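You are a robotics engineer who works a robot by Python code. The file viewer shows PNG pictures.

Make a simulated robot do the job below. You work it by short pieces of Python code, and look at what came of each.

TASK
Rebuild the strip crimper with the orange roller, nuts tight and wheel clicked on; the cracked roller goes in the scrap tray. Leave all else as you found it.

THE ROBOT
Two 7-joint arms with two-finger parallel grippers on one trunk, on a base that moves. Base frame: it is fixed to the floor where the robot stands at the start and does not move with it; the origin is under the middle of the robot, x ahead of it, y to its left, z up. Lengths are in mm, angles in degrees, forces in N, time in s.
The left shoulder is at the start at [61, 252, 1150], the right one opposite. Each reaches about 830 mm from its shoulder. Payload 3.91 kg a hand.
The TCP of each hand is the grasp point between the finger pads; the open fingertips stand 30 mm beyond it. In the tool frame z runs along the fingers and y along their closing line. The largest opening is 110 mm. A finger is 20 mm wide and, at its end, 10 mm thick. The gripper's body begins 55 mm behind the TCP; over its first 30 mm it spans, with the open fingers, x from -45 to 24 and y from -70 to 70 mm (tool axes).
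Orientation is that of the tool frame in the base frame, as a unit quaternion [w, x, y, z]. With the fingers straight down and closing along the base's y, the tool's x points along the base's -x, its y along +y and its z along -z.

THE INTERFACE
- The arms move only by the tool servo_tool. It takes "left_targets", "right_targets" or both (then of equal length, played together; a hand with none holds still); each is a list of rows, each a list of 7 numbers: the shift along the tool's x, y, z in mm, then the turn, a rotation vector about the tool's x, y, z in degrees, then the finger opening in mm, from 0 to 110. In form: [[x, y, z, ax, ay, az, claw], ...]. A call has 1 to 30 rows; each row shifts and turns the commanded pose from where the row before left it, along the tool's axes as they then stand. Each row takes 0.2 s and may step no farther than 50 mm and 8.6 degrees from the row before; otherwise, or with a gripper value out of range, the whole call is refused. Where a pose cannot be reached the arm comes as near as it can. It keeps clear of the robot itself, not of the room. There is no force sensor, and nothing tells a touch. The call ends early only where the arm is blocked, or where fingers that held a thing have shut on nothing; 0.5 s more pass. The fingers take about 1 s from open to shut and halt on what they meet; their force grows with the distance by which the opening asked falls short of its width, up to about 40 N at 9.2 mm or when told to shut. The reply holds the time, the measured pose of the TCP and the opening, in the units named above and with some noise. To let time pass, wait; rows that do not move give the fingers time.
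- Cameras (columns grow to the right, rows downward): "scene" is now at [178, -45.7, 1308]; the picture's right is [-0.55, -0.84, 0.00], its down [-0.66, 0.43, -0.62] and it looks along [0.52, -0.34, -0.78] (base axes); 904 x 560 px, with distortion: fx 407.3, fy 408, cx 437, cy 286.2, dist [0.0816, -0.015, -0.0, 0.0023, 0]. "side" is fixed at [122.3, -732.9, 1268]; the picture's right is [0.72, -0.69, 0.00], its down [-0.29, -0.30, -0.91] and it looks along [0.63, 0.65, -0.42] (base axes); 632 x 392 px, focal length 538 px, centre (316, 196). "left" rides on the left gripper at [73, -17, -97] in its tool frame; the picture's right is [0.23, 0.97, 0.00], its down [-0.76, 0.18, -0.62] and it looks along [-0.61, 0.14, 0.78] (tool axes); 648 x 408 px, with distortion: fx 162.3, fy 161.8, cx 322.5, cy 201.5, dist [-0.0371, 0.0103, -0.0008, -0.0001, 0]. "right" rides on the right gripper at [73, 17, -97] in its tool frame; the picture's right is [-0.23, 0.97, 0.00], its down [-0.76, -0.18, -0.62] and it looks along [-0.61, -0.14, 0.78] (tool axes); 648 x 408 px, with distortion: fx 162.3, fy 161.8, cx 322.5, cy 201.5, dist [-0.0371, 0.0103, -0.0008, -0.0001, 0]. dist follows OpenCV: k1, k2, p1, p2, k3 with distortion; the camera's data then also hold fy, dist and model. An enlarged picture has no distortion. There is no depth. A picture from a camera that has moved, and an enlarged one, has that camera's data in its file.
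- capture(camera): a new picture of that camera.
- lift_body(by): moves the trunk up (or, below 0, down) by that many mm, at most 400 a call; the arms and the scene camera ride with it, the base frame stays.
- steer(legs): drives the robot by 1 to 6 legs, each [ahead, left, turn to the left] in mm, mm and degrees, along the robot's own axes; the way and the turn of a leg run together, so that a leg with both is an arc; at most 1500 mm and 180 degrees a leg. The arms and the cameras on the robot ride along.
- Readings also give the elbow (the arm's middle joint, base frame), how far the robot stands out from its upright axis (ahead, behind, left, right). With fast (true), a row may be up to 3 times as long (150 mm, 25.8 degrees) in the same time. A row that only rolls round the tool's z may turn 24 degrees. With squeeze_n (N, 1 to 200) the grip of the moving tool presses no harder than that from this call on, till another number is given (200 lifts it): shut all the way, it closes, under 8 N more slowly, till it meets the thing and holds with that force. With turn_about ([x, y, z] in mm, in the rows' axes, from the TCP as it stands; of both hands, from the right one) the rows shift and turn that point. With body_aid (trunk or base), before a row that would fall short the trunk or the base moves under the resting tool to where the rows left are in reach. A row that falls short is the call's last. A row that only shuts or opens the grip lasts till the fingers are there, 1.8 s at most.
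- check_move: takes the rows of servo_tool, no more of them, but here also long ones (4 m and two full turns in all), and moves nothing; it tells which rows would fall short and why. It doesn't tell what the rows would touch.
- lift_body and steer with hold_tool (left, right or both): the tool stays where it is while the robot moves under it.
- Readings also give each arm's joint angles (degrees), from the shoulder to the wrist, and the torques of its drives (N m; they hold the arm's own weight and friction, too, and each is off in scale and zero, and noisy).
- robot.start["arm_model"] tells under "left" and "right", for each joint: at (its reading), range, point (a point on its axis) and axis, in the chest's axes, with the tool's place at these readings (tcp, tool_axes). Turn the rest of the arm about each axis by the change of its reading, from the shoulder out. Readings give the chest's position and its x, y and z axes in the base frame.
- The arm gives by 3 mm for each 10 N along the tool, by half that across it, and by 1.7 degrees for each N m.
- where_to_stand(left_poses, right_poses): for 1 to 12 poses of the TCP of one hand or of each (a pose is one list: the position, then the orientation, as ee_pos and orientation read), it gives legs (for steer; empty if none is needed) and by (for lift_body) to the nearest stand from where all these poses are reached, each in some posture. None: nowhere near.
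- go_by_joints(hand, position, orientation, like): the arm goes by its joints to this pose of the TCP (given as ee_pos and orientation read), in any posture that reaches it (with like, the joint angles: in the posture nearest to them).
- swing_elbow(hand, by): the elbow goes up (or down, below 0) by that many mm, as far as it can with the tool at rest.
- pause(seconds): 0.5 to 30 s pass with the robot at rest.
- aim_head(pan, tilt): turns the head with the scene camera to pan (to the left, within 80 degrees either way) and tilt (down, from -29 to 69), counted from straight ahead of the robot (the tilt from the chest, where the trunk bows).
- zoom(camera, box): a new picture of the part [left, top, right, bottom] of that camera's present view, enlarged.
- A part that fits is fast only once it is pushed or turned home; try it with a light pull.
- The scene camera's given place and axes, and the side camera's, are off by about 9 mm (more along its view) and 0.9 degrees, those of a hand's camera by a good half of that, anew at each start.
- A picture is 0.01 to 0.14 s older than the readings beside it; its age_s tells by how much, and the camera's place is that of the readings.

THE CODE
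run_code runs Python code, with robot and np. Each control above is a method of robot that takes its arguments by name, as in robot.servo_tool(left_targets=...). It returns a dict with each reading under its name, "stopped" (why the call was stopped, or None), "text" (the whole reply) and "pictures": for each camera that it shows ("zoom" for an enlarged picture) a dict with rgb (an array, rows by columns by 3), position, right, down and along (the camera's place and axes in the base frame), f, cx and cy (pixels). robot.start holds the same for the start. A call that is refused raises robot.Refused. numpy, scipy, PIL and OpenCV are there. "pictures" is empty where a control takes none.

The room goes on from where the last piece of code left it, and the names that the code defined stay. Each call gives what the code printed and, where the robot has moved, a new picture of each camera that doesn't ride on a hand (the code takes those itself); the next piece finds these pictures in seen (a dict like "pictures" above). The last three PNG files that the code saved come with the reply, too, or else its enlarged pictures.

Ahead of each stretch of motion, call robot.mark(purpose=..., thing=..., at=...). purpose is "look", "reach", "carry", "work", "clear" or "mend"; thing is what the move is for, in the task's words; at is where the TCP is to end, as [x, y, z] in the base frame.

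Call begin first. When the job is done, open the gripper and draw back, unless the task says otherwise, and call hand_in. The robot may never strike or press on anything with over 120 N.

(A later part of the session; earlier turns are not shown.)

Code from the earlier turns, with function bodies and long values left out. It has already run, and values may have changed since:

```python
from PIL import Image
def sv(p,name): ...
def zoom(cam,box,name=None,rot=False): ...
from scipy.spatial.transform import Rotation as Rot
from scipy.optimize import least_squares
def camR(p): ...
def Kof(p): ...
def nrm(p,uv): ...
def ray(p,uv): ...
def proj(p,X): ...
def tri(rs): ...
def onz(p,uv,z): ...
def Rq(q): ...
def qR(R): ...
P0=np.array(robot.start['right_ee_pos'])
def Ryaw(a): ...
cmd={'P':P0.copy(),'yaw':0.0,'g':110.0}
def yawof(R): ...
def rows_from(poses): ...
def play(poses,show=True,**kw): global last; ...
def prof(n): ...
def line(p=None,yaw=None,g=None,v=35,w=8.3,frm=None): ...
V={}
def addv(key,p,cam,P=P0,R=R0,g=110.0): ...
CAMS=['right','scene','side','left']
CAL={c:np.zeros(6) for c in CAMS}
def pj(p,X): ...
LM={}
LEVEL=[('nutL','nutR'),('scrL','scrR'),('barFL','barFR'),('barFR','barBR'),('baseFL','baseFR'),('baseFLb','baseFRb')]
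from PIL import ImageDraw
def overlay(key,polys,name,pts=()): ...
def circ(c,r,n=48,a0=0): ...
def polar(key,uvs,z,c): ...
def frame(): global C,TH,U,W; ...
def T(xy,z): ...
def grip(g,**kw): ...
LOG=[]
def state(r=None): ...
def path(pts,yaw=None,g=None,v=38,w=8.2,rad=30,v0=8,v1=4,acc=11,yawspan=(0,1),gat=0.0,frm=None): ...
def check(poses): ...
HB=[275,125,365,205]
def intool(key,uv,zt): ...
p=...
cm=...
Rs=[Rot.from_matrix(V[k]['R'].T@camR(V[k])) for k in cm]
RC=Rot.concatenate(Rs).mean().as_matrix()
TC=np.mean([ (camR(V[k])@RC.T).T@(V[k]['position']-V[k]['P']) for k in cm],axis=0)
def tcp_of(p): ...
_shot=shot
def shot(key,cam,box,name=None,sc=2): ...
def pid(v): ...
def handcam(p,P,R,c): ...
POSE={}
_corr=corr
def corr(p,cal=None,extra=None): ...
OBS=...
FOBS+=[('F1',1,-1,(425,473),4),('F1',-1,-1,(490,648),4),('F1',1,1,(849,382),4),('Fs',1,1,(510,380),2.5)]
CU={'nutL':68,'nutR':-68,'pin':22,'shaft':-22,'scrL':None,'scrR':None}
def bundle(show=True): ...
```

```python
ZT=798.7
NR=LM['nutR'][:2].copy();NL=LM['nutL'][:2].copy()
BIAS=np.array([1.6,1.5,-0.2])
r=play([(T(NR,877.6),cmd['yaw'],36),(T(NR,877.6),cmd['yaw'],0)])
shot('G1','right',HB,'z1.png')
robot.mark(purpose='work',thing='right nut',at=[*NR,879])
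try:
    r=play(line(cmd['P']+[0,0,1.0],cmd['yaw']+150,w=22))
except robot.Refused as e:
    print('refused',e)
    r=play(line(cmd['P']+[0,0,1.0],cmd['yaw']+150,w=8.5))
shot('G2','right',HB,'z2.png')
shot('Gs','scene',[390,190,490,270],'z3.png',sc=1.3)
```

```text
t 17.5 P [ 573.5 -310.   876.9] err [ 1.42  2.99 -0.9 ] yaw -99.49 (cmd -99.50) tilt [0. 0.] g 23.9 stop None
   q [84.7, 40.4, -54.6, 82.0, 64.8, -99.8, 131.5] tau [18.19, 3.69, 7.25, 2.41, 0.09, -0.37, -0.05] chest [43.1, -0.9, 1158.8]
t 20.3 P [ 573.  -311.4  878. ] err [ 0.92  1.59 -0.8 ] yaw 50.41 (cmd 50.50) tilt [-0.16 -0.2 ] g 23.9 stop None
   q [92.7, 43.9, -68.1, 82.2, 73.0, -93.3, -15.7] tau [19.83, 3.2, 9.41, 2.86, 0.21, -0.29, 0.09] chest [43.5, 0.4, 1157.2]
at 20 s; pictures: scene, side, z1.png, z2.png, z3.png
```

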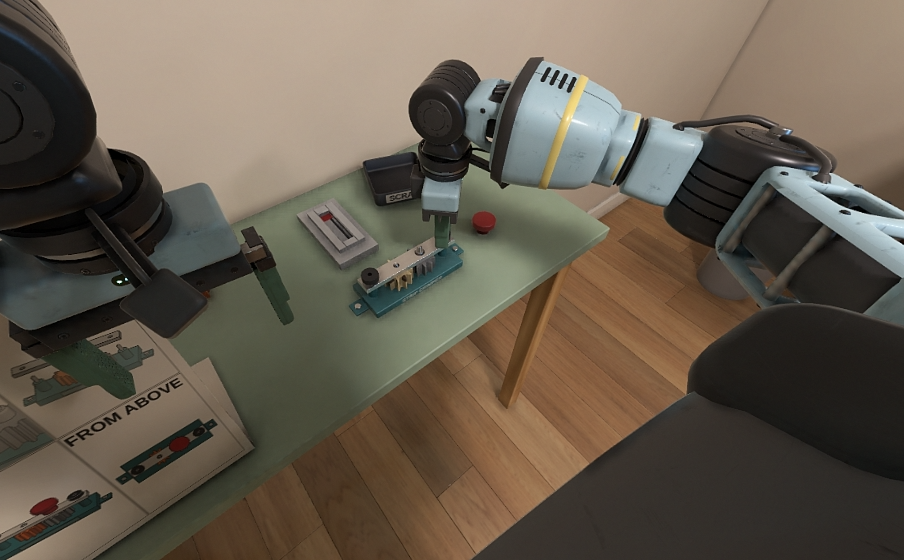

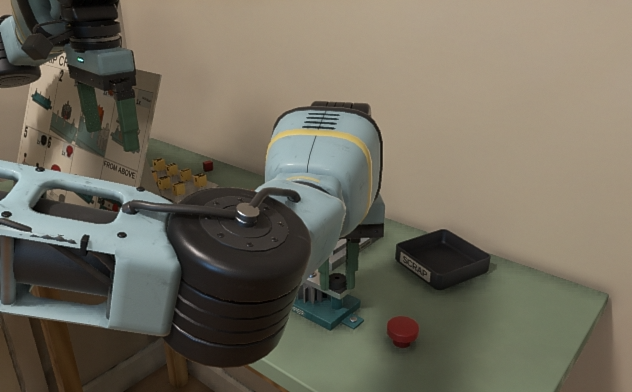

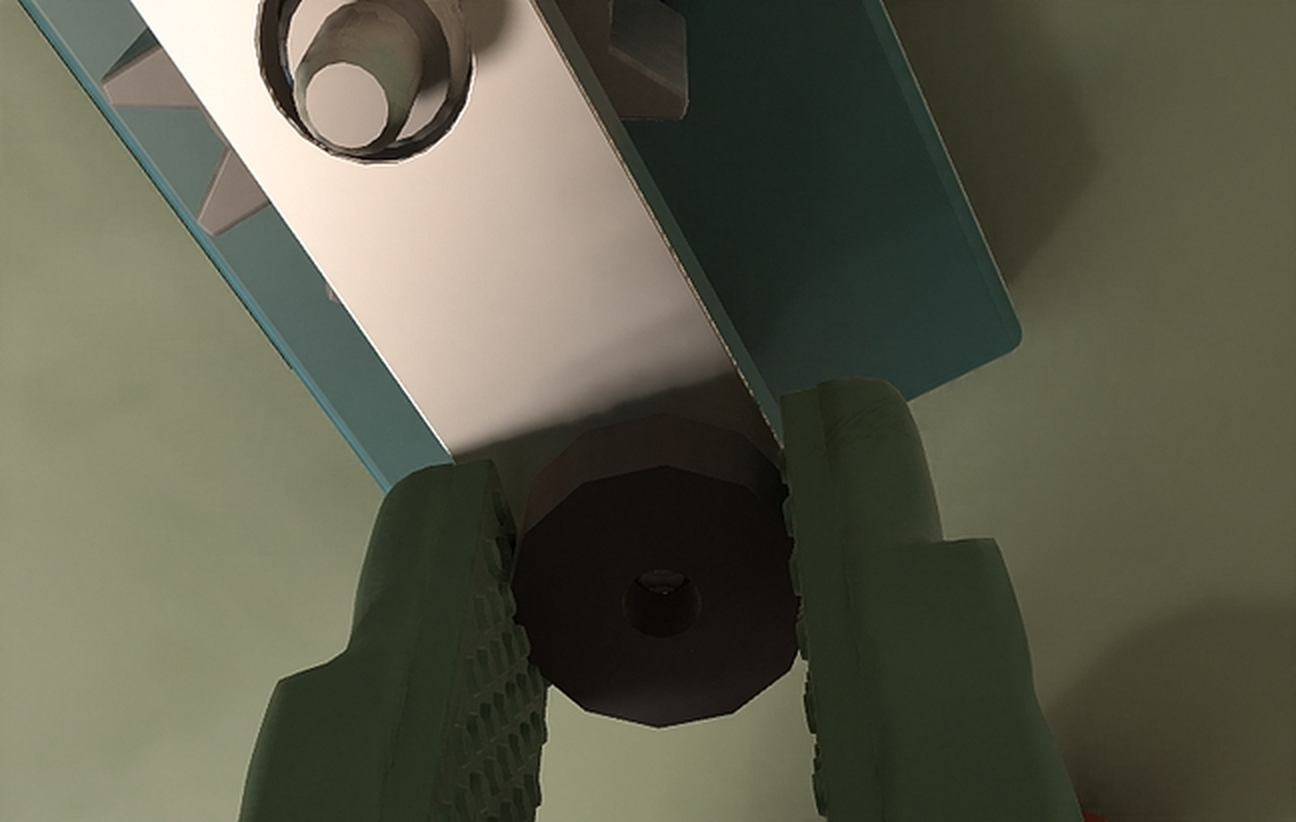

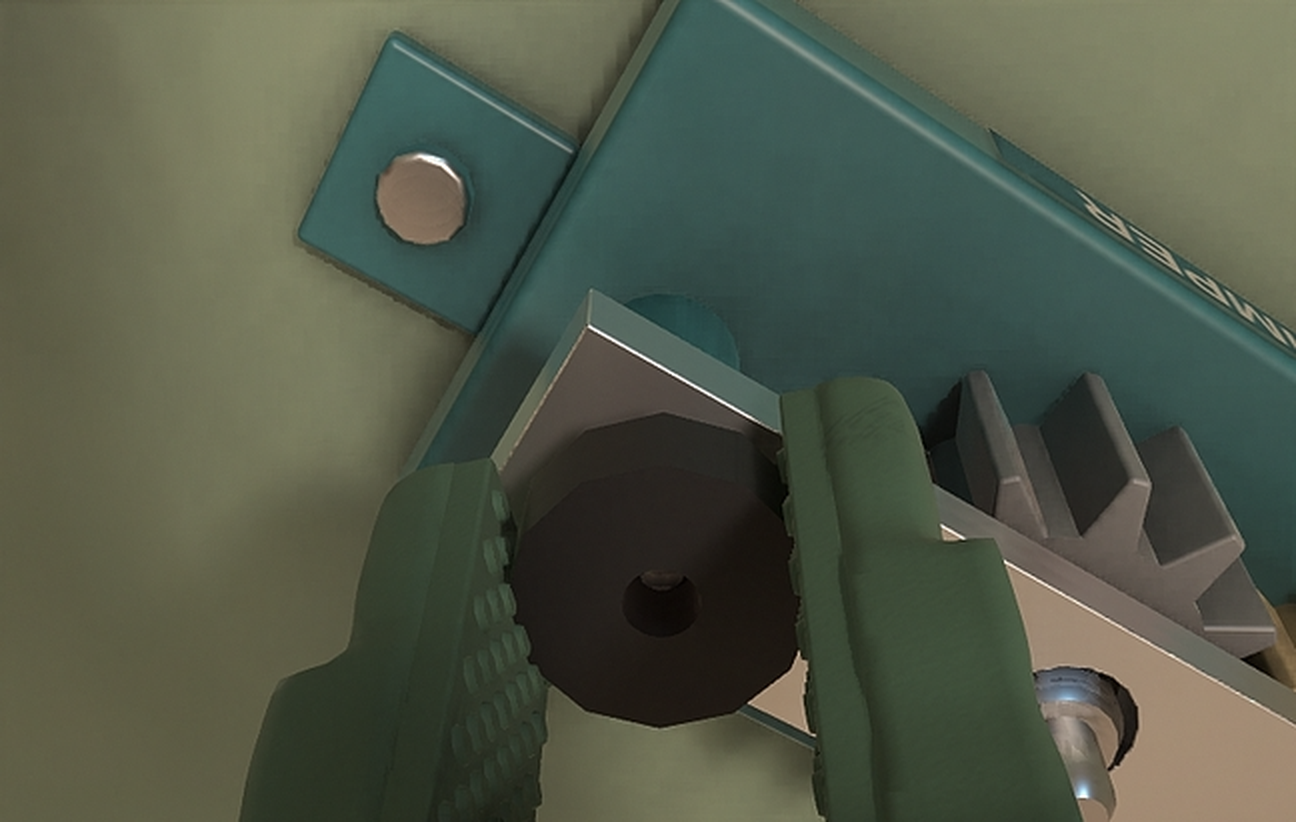

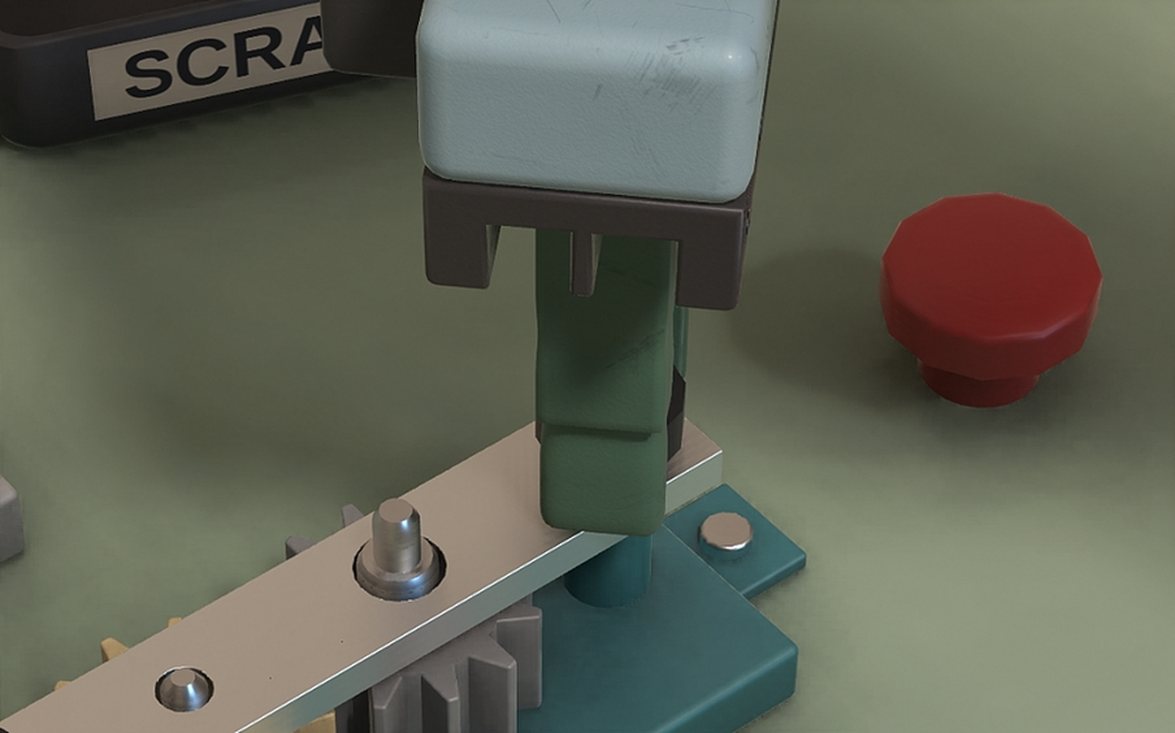

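```python
def crops(keys,box,name,sc=5,gam=0.5):
    ims=[]
    for k in keys:
        a=V[k]['rgb'][box[1]:box[3],box[0]:box[2]].astype(float)
        a=(a-a.min())/(np.percentile(a,99.8)-a.min());a=(np.clip(a,0,1)**gam*255).astype(np.uint8)
        ims.append(np.array(Image.fromarray(a).resize((a.shape[1]*sc,a.shape[0]*sc),Image.BICUBIC)))
    Image.fromarray(np.hstack(ims)).save(name)
crops(['G1','G2'],[602,545,722,655],'z1.png',gam=.7)
print(V['G1']['f'])
```

```text
1646.4
at 20 s; pictures: z1.png
```

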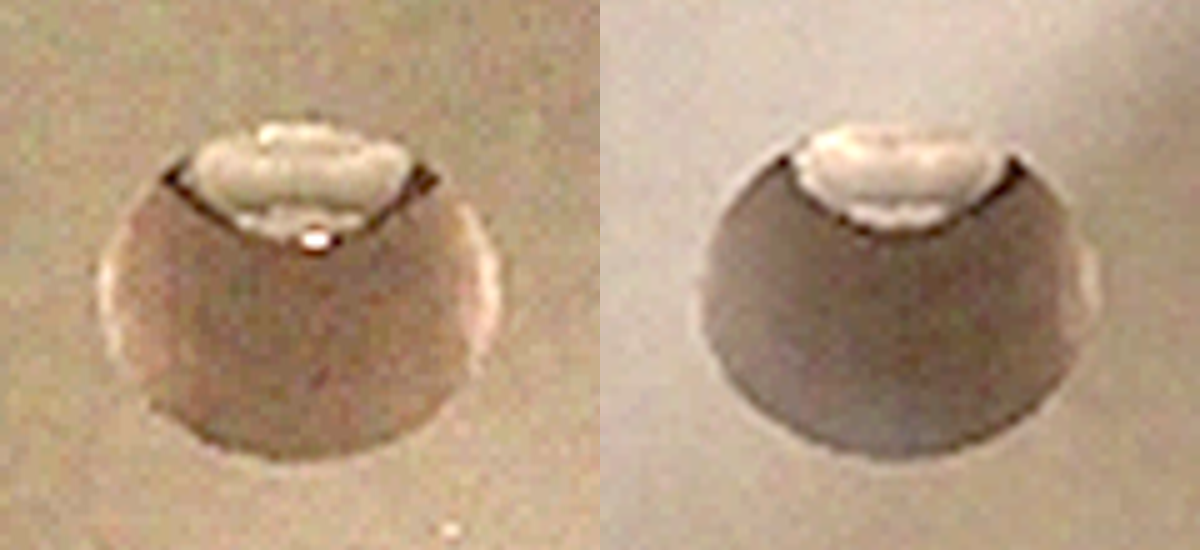

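```python
r=play(line(cmd['P']+[0,0,1.2],200.5,w=23))
shot('G3','right',HB,'z2.png')
shot('Gs2','scene',[390,190,490,270],'z3.png',sc=1.3)
crops(['G1','G2','G3'],[612,555,712,645],'z1.png',sc=4,gam=.7)
print([l for l in r['text'].split('\n') if 'allow' in l])
```

```text
t 22.5 P [ 574.7 -311.8  879.3] err [ 2.62  1.19 -0.7 ] yaw -159.15 (cmd 200.50) tilt [0. 0.] g 23.4 stop None
   q [98.6, 45.1, -77.6, 82.0, 78.2, -88.5, -165.0] tau [20.81, 3.8, 9.04, 1.31, -0.09, -0.54, -0.06] chest [43.1, 0.9, 1157.5]
["right joints allow a turn about the tool's z of: [340.0, 0.0]"]
at 22 s; pictures: scene, side, z2.png, z3.png, z1.png
```

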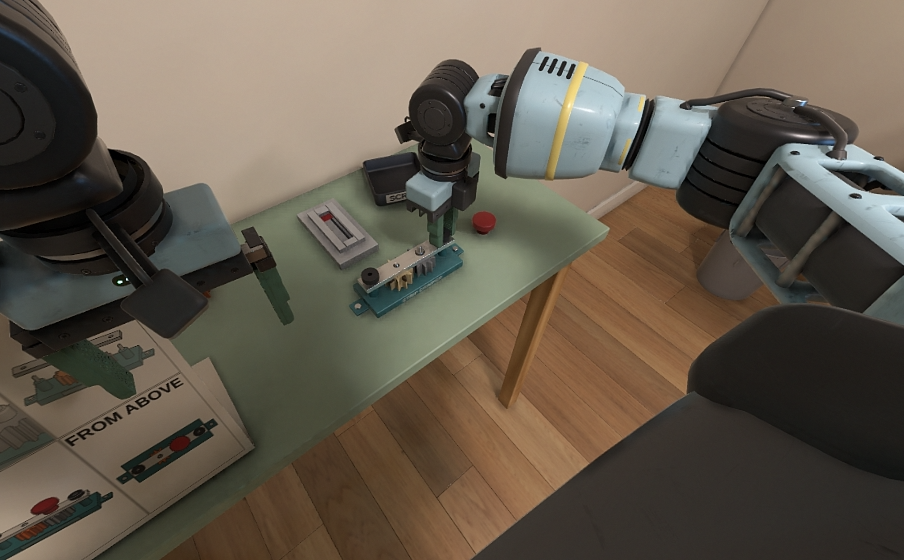

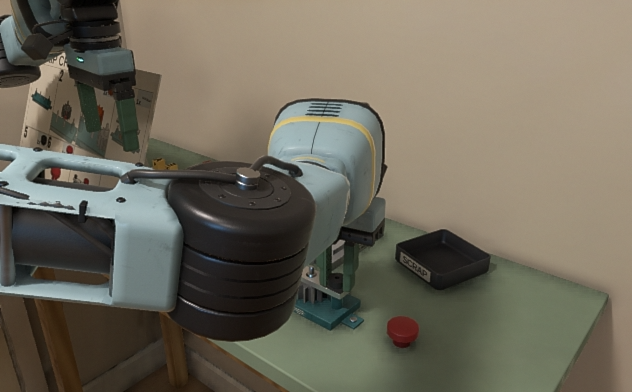

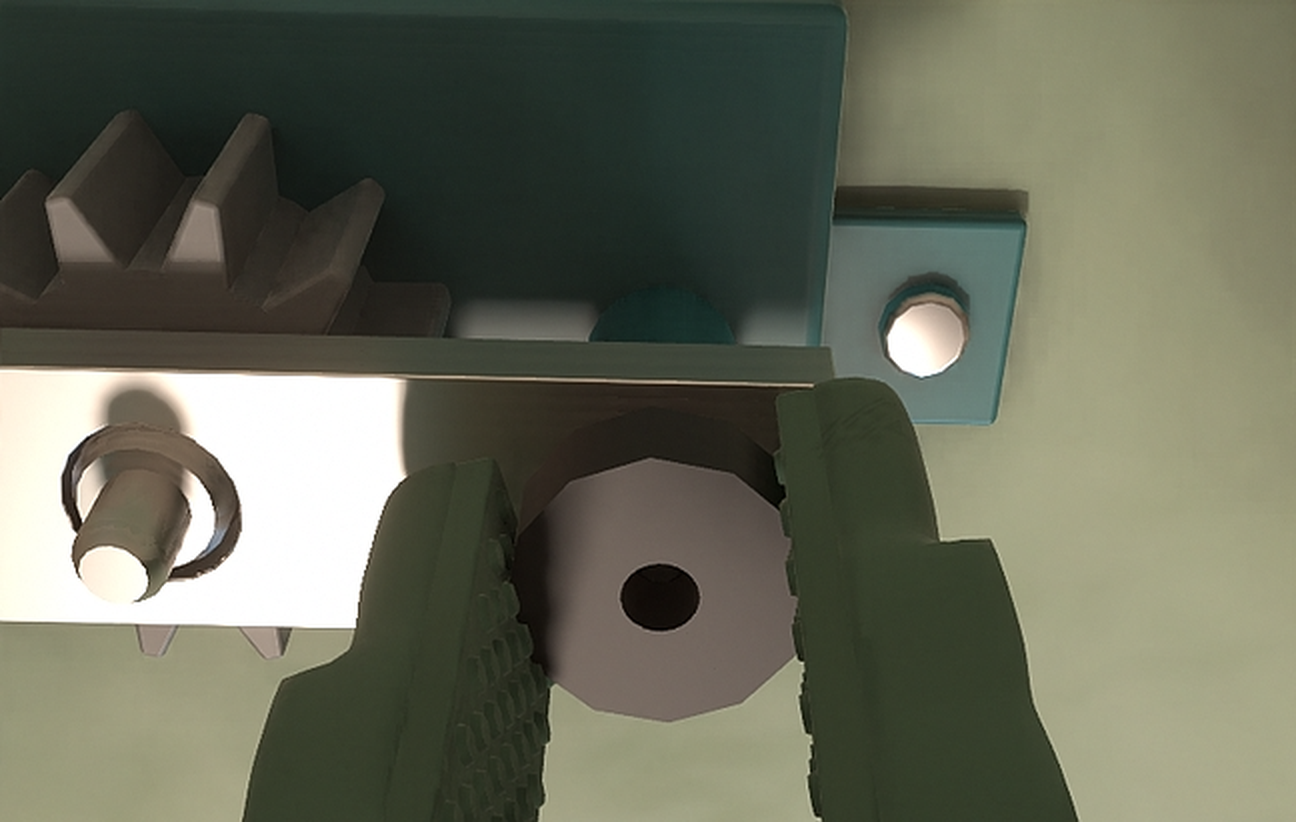

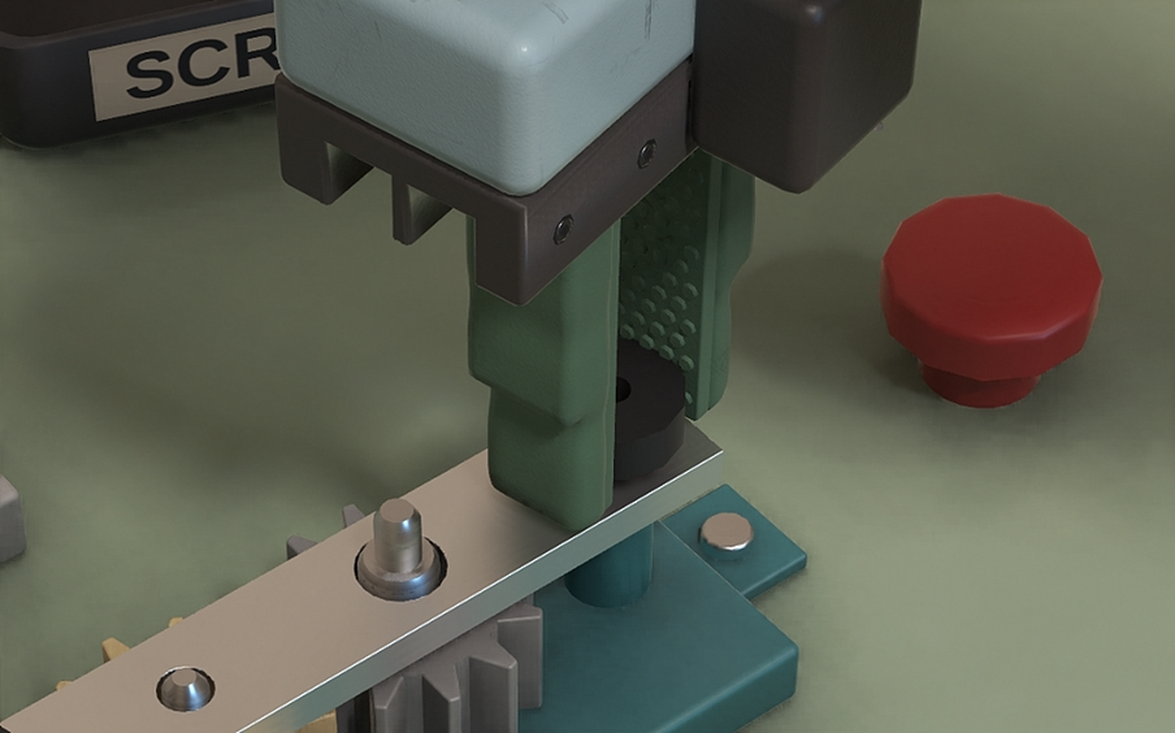

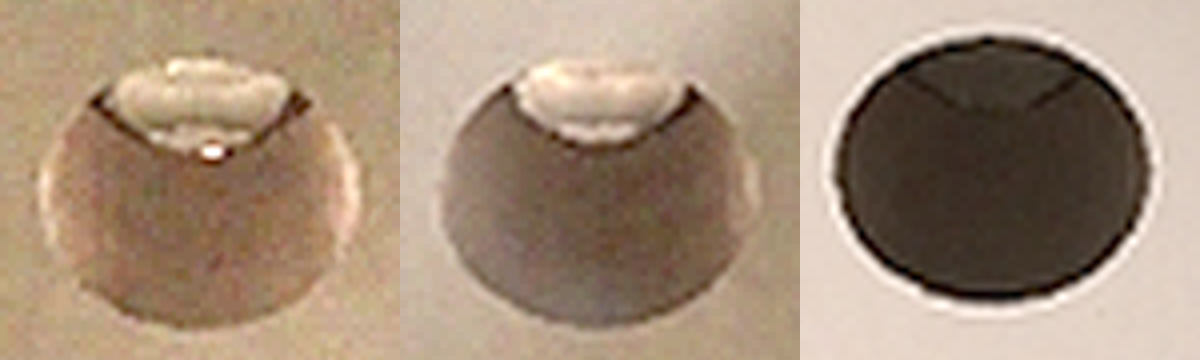

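```python
def roll(y1,dz=0.0,g=None,w=23.8,extra=0.0,dxy=(0,0),frm=None):
    a,y0,g0=frm if frm else (cmd['P'],cmd['yaw'],cmd['g']); g=g0 if g is None else g
    L=abs(y1-y0);n=1
    while True:
        i=np.arange(n);st=np.minimum(np.minimum(10+9*i,10+9*(n-1-i)),w)
        if st.sum()>=L: break
        n+=1
    s=np.cumsum(st)/st.sum()
    return [(np.array(a)+[dxy[0]*k,dxy[1]*k,dz*k+extra*np.clip((k-.75)/.25,0,1)],y0+(y1-y0)*k,g) for k in s]
def unscrew(zgrip,y0,y1,key,extra=2.0,pitch=1.4):
    grip(33,show=False)
    play(roll(y0,dz=zgrip-cmd['P'][2]),show=False)
    shot(key+'o','right',HB)
    grip(0)
    shot(key+'a','right',HB)
    play(roll(y1,dz=pitch*(y1-y0)/360,extra=extra))
    shot(key+'b','right',HB,'z2.png')
robot.mark(purpose='work',thing='right nut',at=[*NR,882])
unscrew(878.9,-129.5,200.5,'H')
shot('Hs','scene',[390,190,490,270],sc=1.3)
crops(['Ho','Ha','Hb'],[450,350,880,760],'z1.png',sc=1,gam=.6)
crops(['Gs2','Hs'],[540,310,750,560],'z3.png',sc=3,gam=.6)
```

```text
t 27.9 P [ 573.3 -311.9  876.5] err [ 1.22  1.09 -2.4 ] yaw -129.59 (cmd -129.50) tilt [0. 0.] g 24.3 stop None
   q [83.2, 39.8, -51.8, 82.1, 63.2, -101.2, 160.9] tau [18.12, 3.6, 7.22, 3.03, 0.0, -0.01, 0.0] chest [41.8, -0.9, 1159.5]
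t 31.5 P [ 571.8 -312.1  878.4] err [-0.28  0.89 -3.78] yaw -159.49 (cmd 200.50) tilt [-0.11 -0.02] g 24.2 stop None
   q [99.2, 45.2, -78.4, 82.2, 78.7, -88.4, -164.6] tau [22.9, 1.09, 11.02, 1.4, 0.03, 0.2, -0.08] chest [42.1, -1.4, 1159.4]
at 32 s; pictures: scene, side, z2.png, z1.png, z3.png
```

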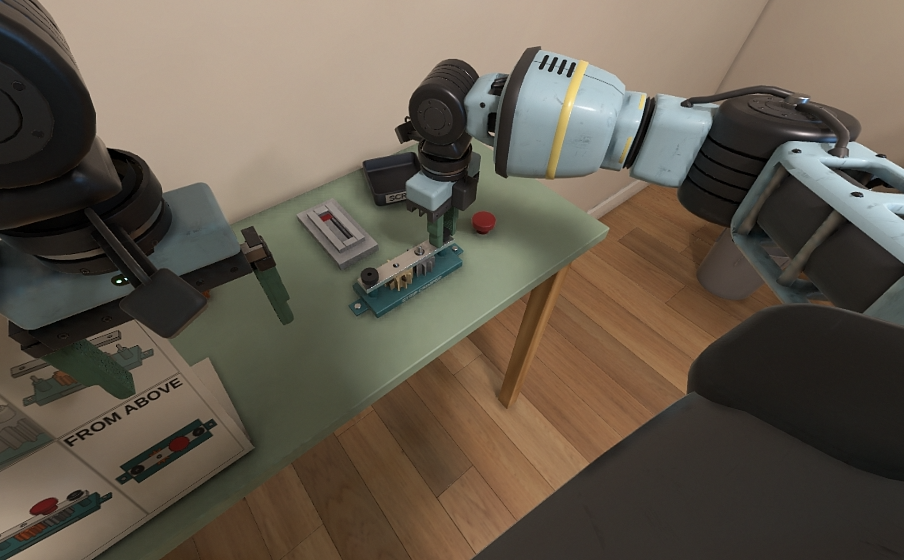

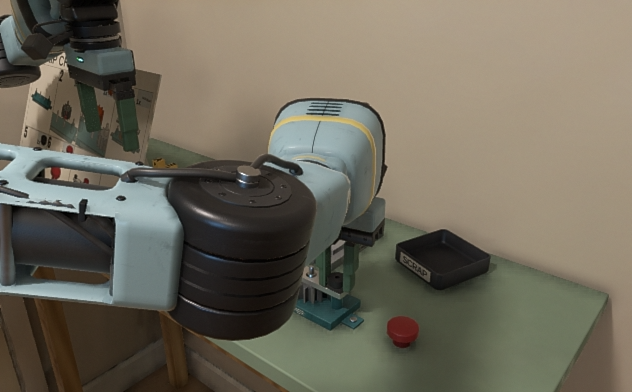

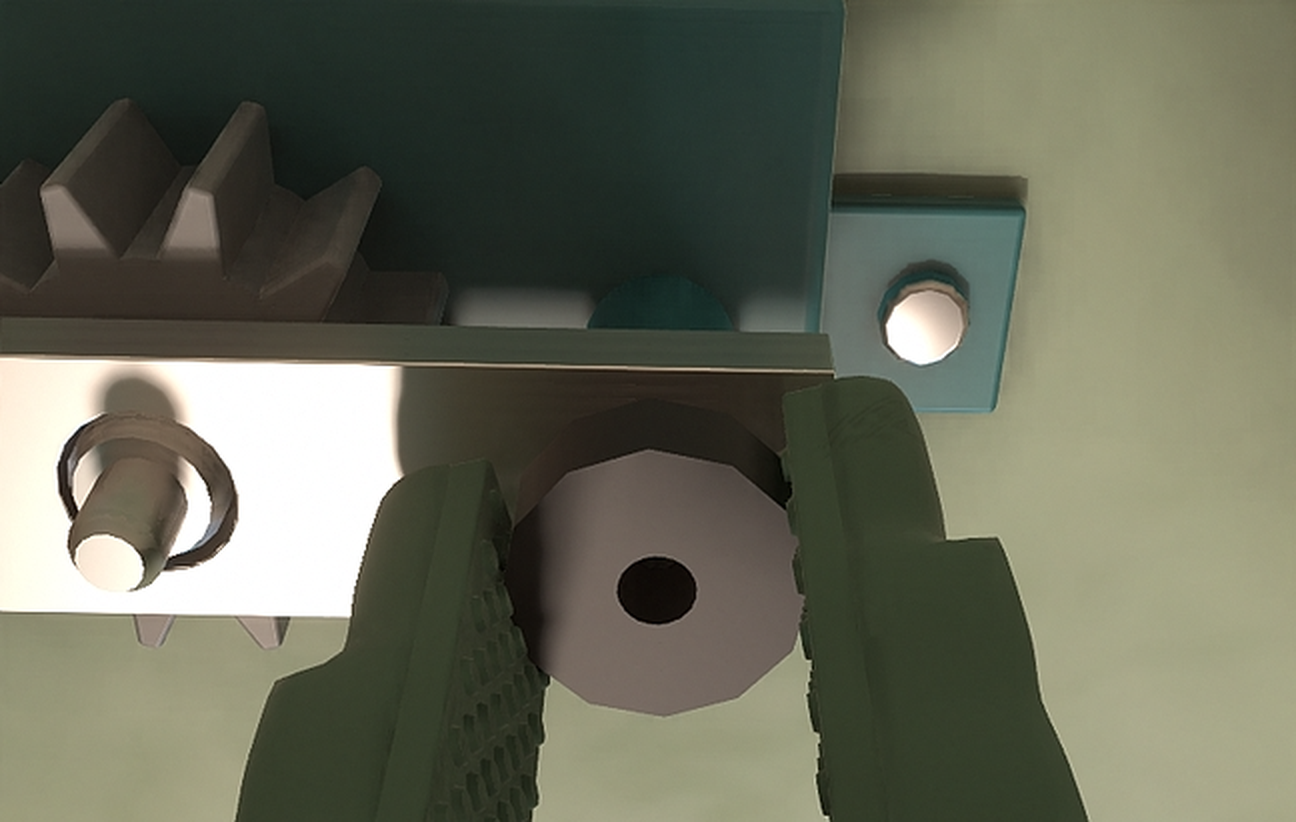

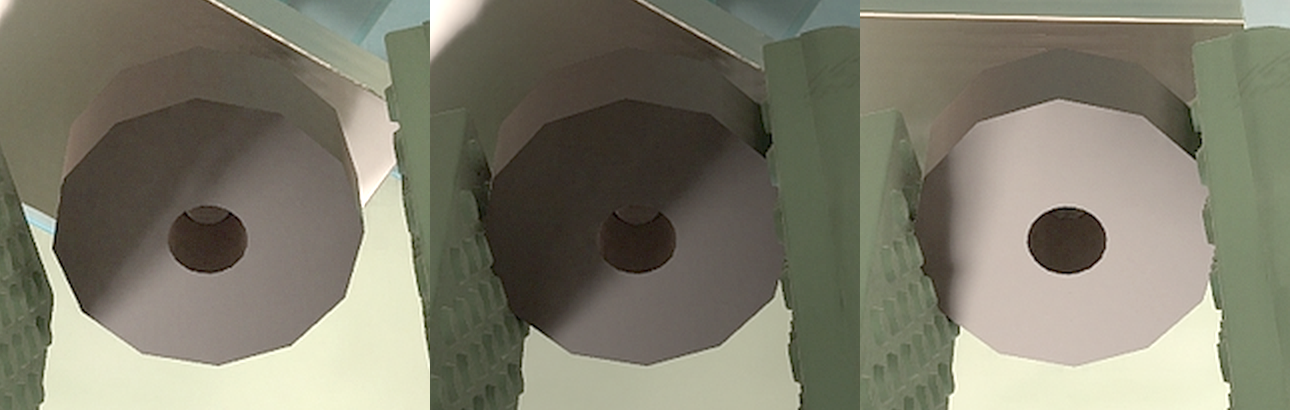

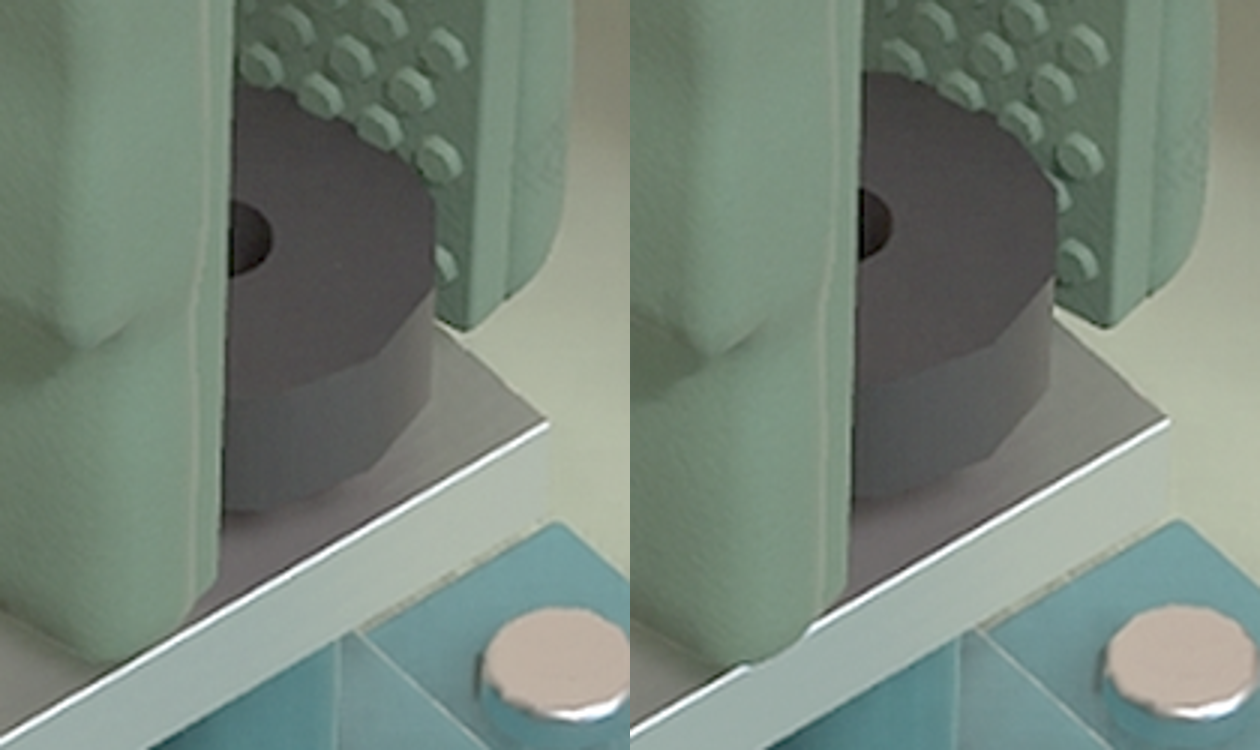

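```python
from scipy import ndimage as ndi
from scipy.optimize import minimize
def toolcam(key): return handcam(V[key],np.zeros(3),np.eye(3),CAL['right'])
def edgefit(p,model,x0,free=None,iters=(10,6,4,3,2),show=None):
    """model(x)-> (points Nx3, tangents Nx3)"""
    img=ndi.gaussian_filter(np.sqrt(p['rgb'].astype(float)+4),(1.2,1.2,0));x=np.array(x0,float);free=list(range(len(x))) if free is None else free
    for rng in iters:
        X,Tn=model(x);uv=pj(p,X);t=pj(p,X+Tn*.05)-uv;t/=np.linalg.norm(t,axis=1)[:,None];n=np.c_[-t[:,1],t[:,0]]
        s=np.arange(-rng-1,rng+1.01,.25)
        prof_=0
        for o in(-2,0,2):
            Q=uv[:,None]+n[:,None]*s[None,:,None]+t[:,None]*o
            prof_=prof_+np.stack([ndi.map_coordinates(img[...,c],[Q[...,1]-.5,Q[...,0]-.5],order=3,prefilter=False,mode='nearest') for c in range(3)],-1)/3
        G=np.linalg.norm(np.gradient(prof_,axis=1),axis=2)*4;j=G.argmax(1);gm=G.max(1)
        ok=(j>1)&(j<len(s)-2)&(gm>.05)&(uv[:,0]>3)&(uv[:,1]>3)&(uv[:,0]<img.shape[1]-3)&(uv[:,1]<img.shape[0]-3)
        tgt=uv+n*s[j][:,None];wt=np.minimum(gm/.2,1)
        def res(z):
            y=x.copy();y[free]=z;return (((pj(p,model(y)[0])-tgt)*n).sum(1)*wt)[ok]
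        sol=least_squares(res,x[free],loss='cauchy',f_scale=max(.6,rng/5));x[free]=sol.x
    if show:
        im=Image.fromarray((255*(p['rgb']/255.)**.7).astype(np.uint8));d=ImageDraw.Draw(im)
        for u in pj(p,model(x)[0]): d.ellipse([u[0]-1,u[1]-1,u[0]+.5,u[1]+.5],fill=(0,255,0))
        im.save(show)
    return x,int(ok.sum()),float(np.median(np.abs(sol.fun)))
def polypts(Vx,m=6,keep=None):
    P=[];Tn=[]
    for a,b in zip(Vx[:-1],Vx[1:]):
        for t in (np.arange(m)+.5)/m:
            q=a+(b-a)*t
            if keep is None or keep(q,(a+b)/2): P.append(q);Tn.append((b-a)/np.linalg.norm(b-a))
    return np.array(P).reshape(-1,3),np.array(Tn).reshape(-1,3)
def cat(*ms): return np.vstack([m[0] for m in ms]),np.vstack([m[1] for m in ms])
RN=13.0
def nut_t(x):  # tool frame: x,y,z(top),phase,hole r
    return cat(polypts(circ(x[:3],RN,12,x[3]),8),polypts(circ(x[:3],x[4],36),1))
def fitnut(key,z=18.6,ph=15,show=None):
    p=toolcam(key);best=None
    for dx in(-1.5,0,1.5):
      for dp in (0,10,-10):
        r_=edgefit(p,nut_t,[dx,0,z,ph+dp,3.3],free=[0,1,3],iters=(14,8,4))
        sc_=r_[1]/(r_[2]+.3)
        if best is None or sc_>best[0]: best=(sc_,r_)
    a=edgefit(p,nut_t,best[1][0],free=[0,1,3],iters=(3,2))
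    b=edgefit(p,nut_t,a[0],iters=(4,3,2),show=show)
    print(key,'fixed z',a,'free',b);return a[0],b[0]
import time;t=time.time()
for k in ['F1','G3','Ho','Hb']: fitnut(k,show='z1.png' if k=='Ho' else None)
print(time.time()-t)
```

```text
F1 fixed z (array([-0.61, -1.04, 18.6 , 14.51,  3.3 ]), 125, 0.276665199320631) free (array([-0.78, -1.08, 18.87, 14.43,  3.32]), 124, 0.21358842277564757)
G3 fixed z (array([-0.39,  0.03, 18.6 , 11.51,  3.3 ]), 113, 0.49974064383527206) free (array([ 0.18,  0.17, 17.68, 10.04,  3.28]), 115, 0.2116098560604098)
Ho fixed z (array([ 0.41,  0.03, 18.6 ,  6.11,  3.3 ]), 114, 0.7686004971005052) free (array([ 1.24,  0.23, 17.25,  9.46,  3.3 ]), 128, 0.2203917129969498)
Hb fixed z (array([ 0.33, -0.06, 18.6 , 21.95,  3.3 ]), 96, 0.4364100403644501) free (array([ 1.72,  0.28, 16.34, 11.5 ,  3.26]), 108, 0.204767785693172)
9.000980615615845
at 32 s; pictures: z1.png
```

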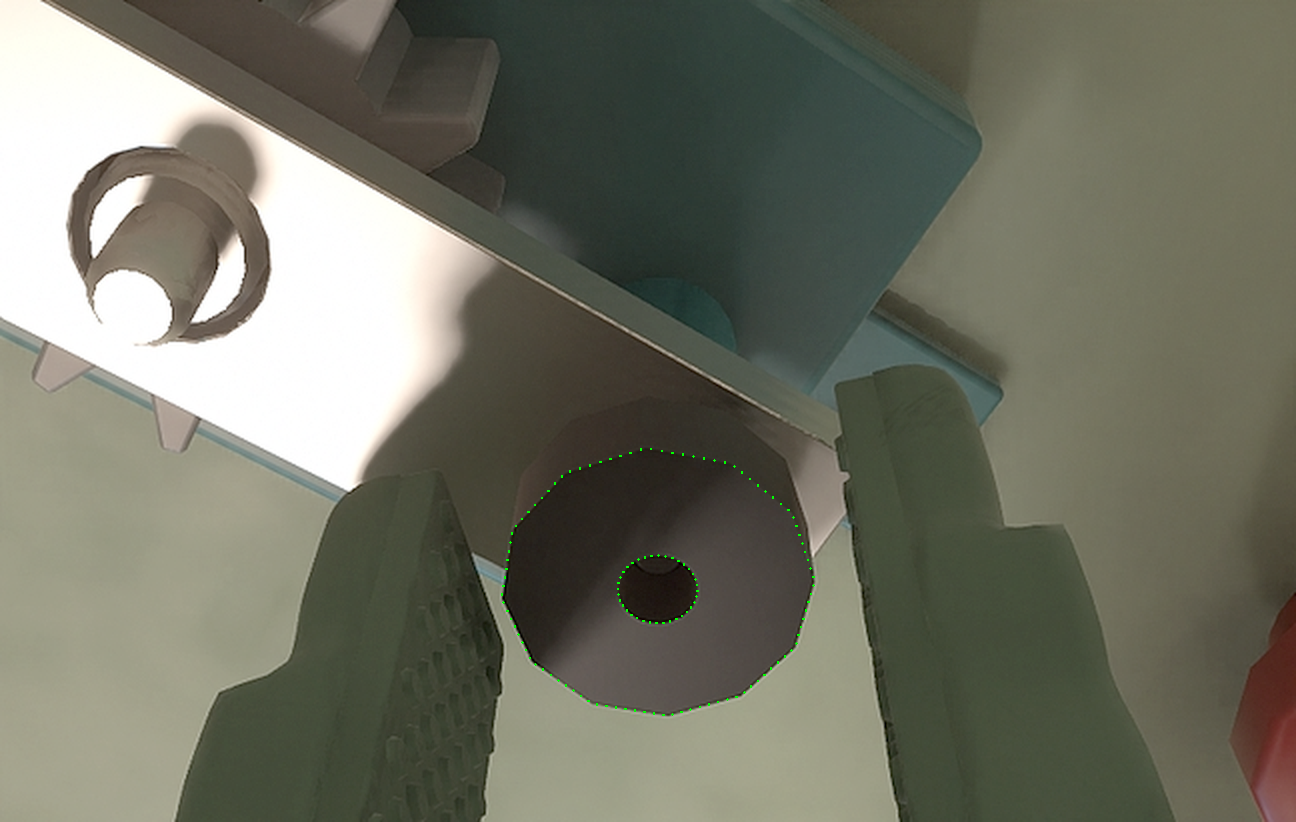

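```python
def fitnut(key,z=18.0,show=None,x0=(0,0),quiet=False):
    p=toolcam(key);best=None
    img=ndi.gaussian_filter(np.sqrt(p['rgb'].astype(float)+4),(1.5,1.5,0));gy,gx=np.gradient(img,axis=(0,1))
    for dz in(-1.5,0,1.5):
      for ph in range(0,30,5):
        X,Tn=nut_t([x0[0],x0[1],z+dz,ph,3.3]);uv=pj(p,X);t=pj(p,X+Tn*.05)-uv;t/=np.linalg.norm(t,axis=1)[:,None]
        for dx in np.arange(-3.5,3.6,.25):
            for dy in np.arange(-2.5,2.6,.25):
                u=np.clip(pj(p,X+[dx,dy,0]).astype(int),0,[img.shape[1]-1,img.shape[0]-1])
                sc_=np.minimum(np.linalg.norm(-gx[u[:,1],u[:,0]]*t[:,1:]+gy[u[:,1],u[:,0]]*t[:,:1],axis=1),.3).sum()
                if best is None or sc_>best[0]: best=(sc_,[x0[0]+dx,x0[1]+dy,z+dz,ph,3.3])
    b=edgefit(p,nut_t,best[1],free=[0,1,2,3],iters=(5,3,2),show=show)
    if not quiet: print(key,b)
    return b[0]
def unscrew(y0,y1,key,extra=1.5,pitch=1.25,depth=18.0):
    grip(33,show=False)
    shot(key+'p','right',HB);x=fitnut(key+'p');d=Ryaw(cmd['yaw'])@[x[0],x[1],x[2]-depth]
    assert np.abs(d).max()<3.5
    play(roll(y0,dz=d[2],dxy=d[:2]*.6),show=False)
    shot(key+'o','right',HB);x=fitnut(key+'o');d2=Ryaw(cmd['yaw'])@[x[0],x[1],x[2]-depth];print('offs',d,d2)
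    grip(0)
    play(roll(y1,dz=pitch*(y1-y0)/360,extra=extra))
    shot(key+'b','right',HB,'z2.png');fitnut(key+'b')
unscrew(-129.5,200.5,'I')
shot('Is','scene',[390,190,490,270],sc=1.3)
crops(['Hs','Is'],[540,310,750,560],'z3.png',sc=3,gam=.6)
```

```text
Ip (array([-0.18,  0.69, 20.65, 10.63,  3.3 ]), 131, 0.24427976908667282)
Io (array([ 0.32,  0.85, 17.34, 10.44,  3.3 ]), 130, 0.2392033346733081)
offs [ 0.07 -0.71 -2.65] [ 0.86 -0.29  0.66]
t 36.4 P [ 574.8 -312.5  879.1] err [ 2.67  0.91 -0.44] yaw -129.59 (cmd -129.50) tilt [ 0.26 -0.01] g 24.6 stop None
   q [83.9, 40.1, -52.9, 82.2, 63.8, -100.7, 161.3] tau [17.75, 3.4, 7.24, 2.95, 0.21, -0.21, -0.04] chest [42.1, -1.0, 1159.4]
t 40.0 P [ 574.6 -310.9  879. ] err [ 2.47  2.51 -3.18] yaw -159.38 (cmd 200.50) tilt [-0.11 -0.02] g 24.6 stop None
   q [99.0, 45.2, -77.8, 82.3, 78.4, -88.7, -164.8] tau [20.63, 2.94, 8.94, 1.24, 0.38, -0.99, -0.02] chest [44.2, -0.6, 1157.3]
Ib (array([ 0.32,  0.15, 16.79, 10.29,  3.3 ]), 119, 0.22984275829430934)
at 40 s; pictures: scene, side, z2.png, z3.png
```

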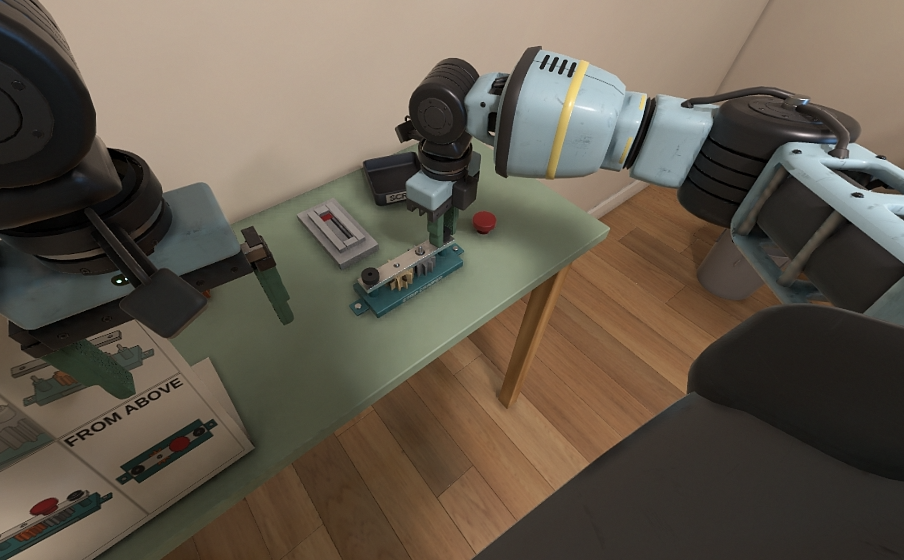

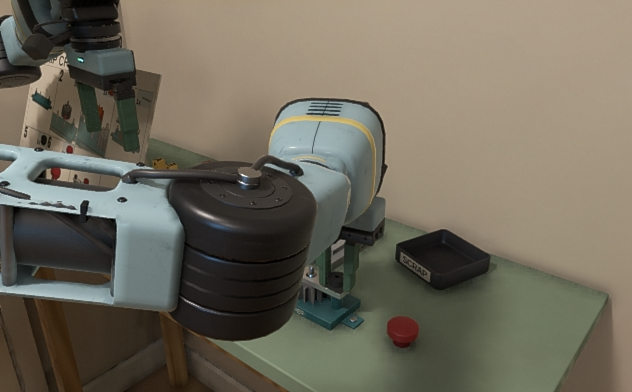

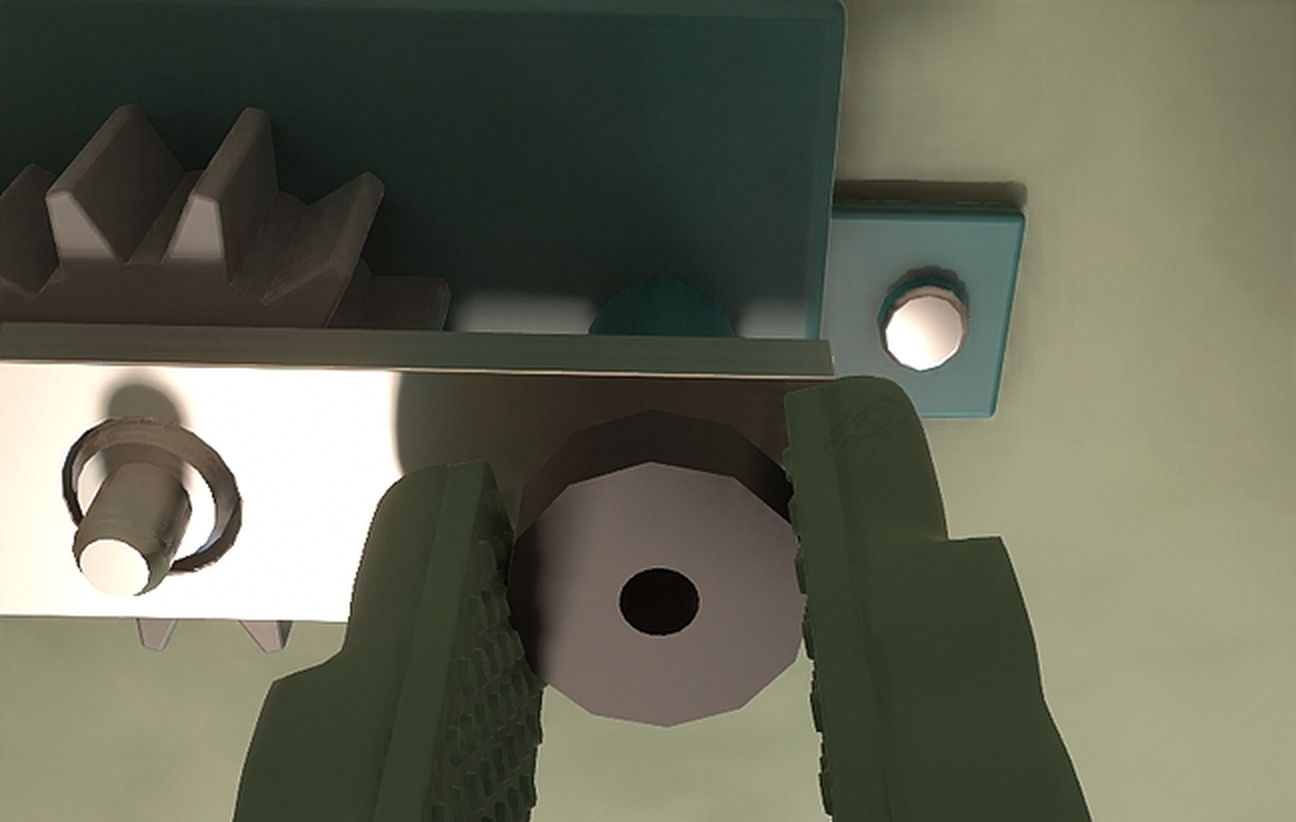

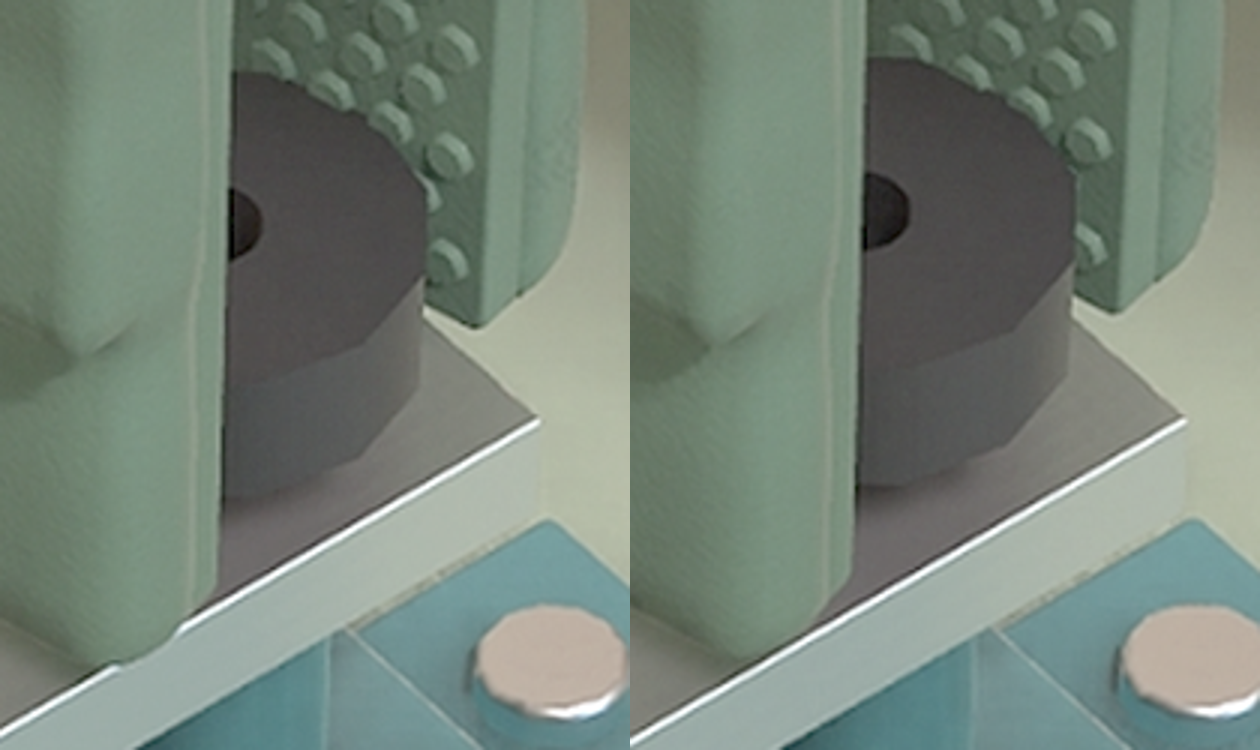

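```python
unscrew(-129.5,200.5,'J')
shot('Js','scene',[390,190,490,270],sc=1.3)
crops(['Is','Js'],[540,310,750,560],'z3.png',sc=3,gam=.6)
```

```text
Jp (array([ 1.85,  0.06, 19.85, 10.22,  3.3 ]), 129, 0.24080830198076003)
Jo (array([ 0.51, -0.34, 17.46,  9.59,  3.3 ]), 127, 0.22789766576433734)
offs [ 1.75  0.59 -1.85] [0.06 0.61 0.54]
t 45.0 P [ 574.1 -311.9  879.4] err [ 0.92  1.16 -0.94] yaw -129.59 (cmd -129.50) tilt [ 0.05 -0.1 ] g 23.1 stop None
   q [83.7, 39.9, -52.5, 81.9, 63.6, -101.0, 161.1] tau [18.68, 3.61, 7.6, 2.52, -0.25, -0.02, 0.03] chest [42.6, 0.8, 1159.4]
t 48.6 P [ 573.3 -311.3  880.6] err [ 0.12  1.76 -2.38] yaw -159.49 (cmd 200.50) tilt [-0.18 -0.27] g 23.1 stop None
   q [99.0, 44.9, -77.9, 82.0, 78.3, -88.9, -164.6] tau [22.05, 1.33, 10.37, 1.53, -0.03, 0.47, -0.08] chest [42.8, 0.3, 1159.3]
Jb (array([ 0.54,  0.16, 17.14,  7.84,  3.3 ]), 110, 0.2408639422859252)
at 49 s; pictures: scene, side, z2.png, z3.png
```

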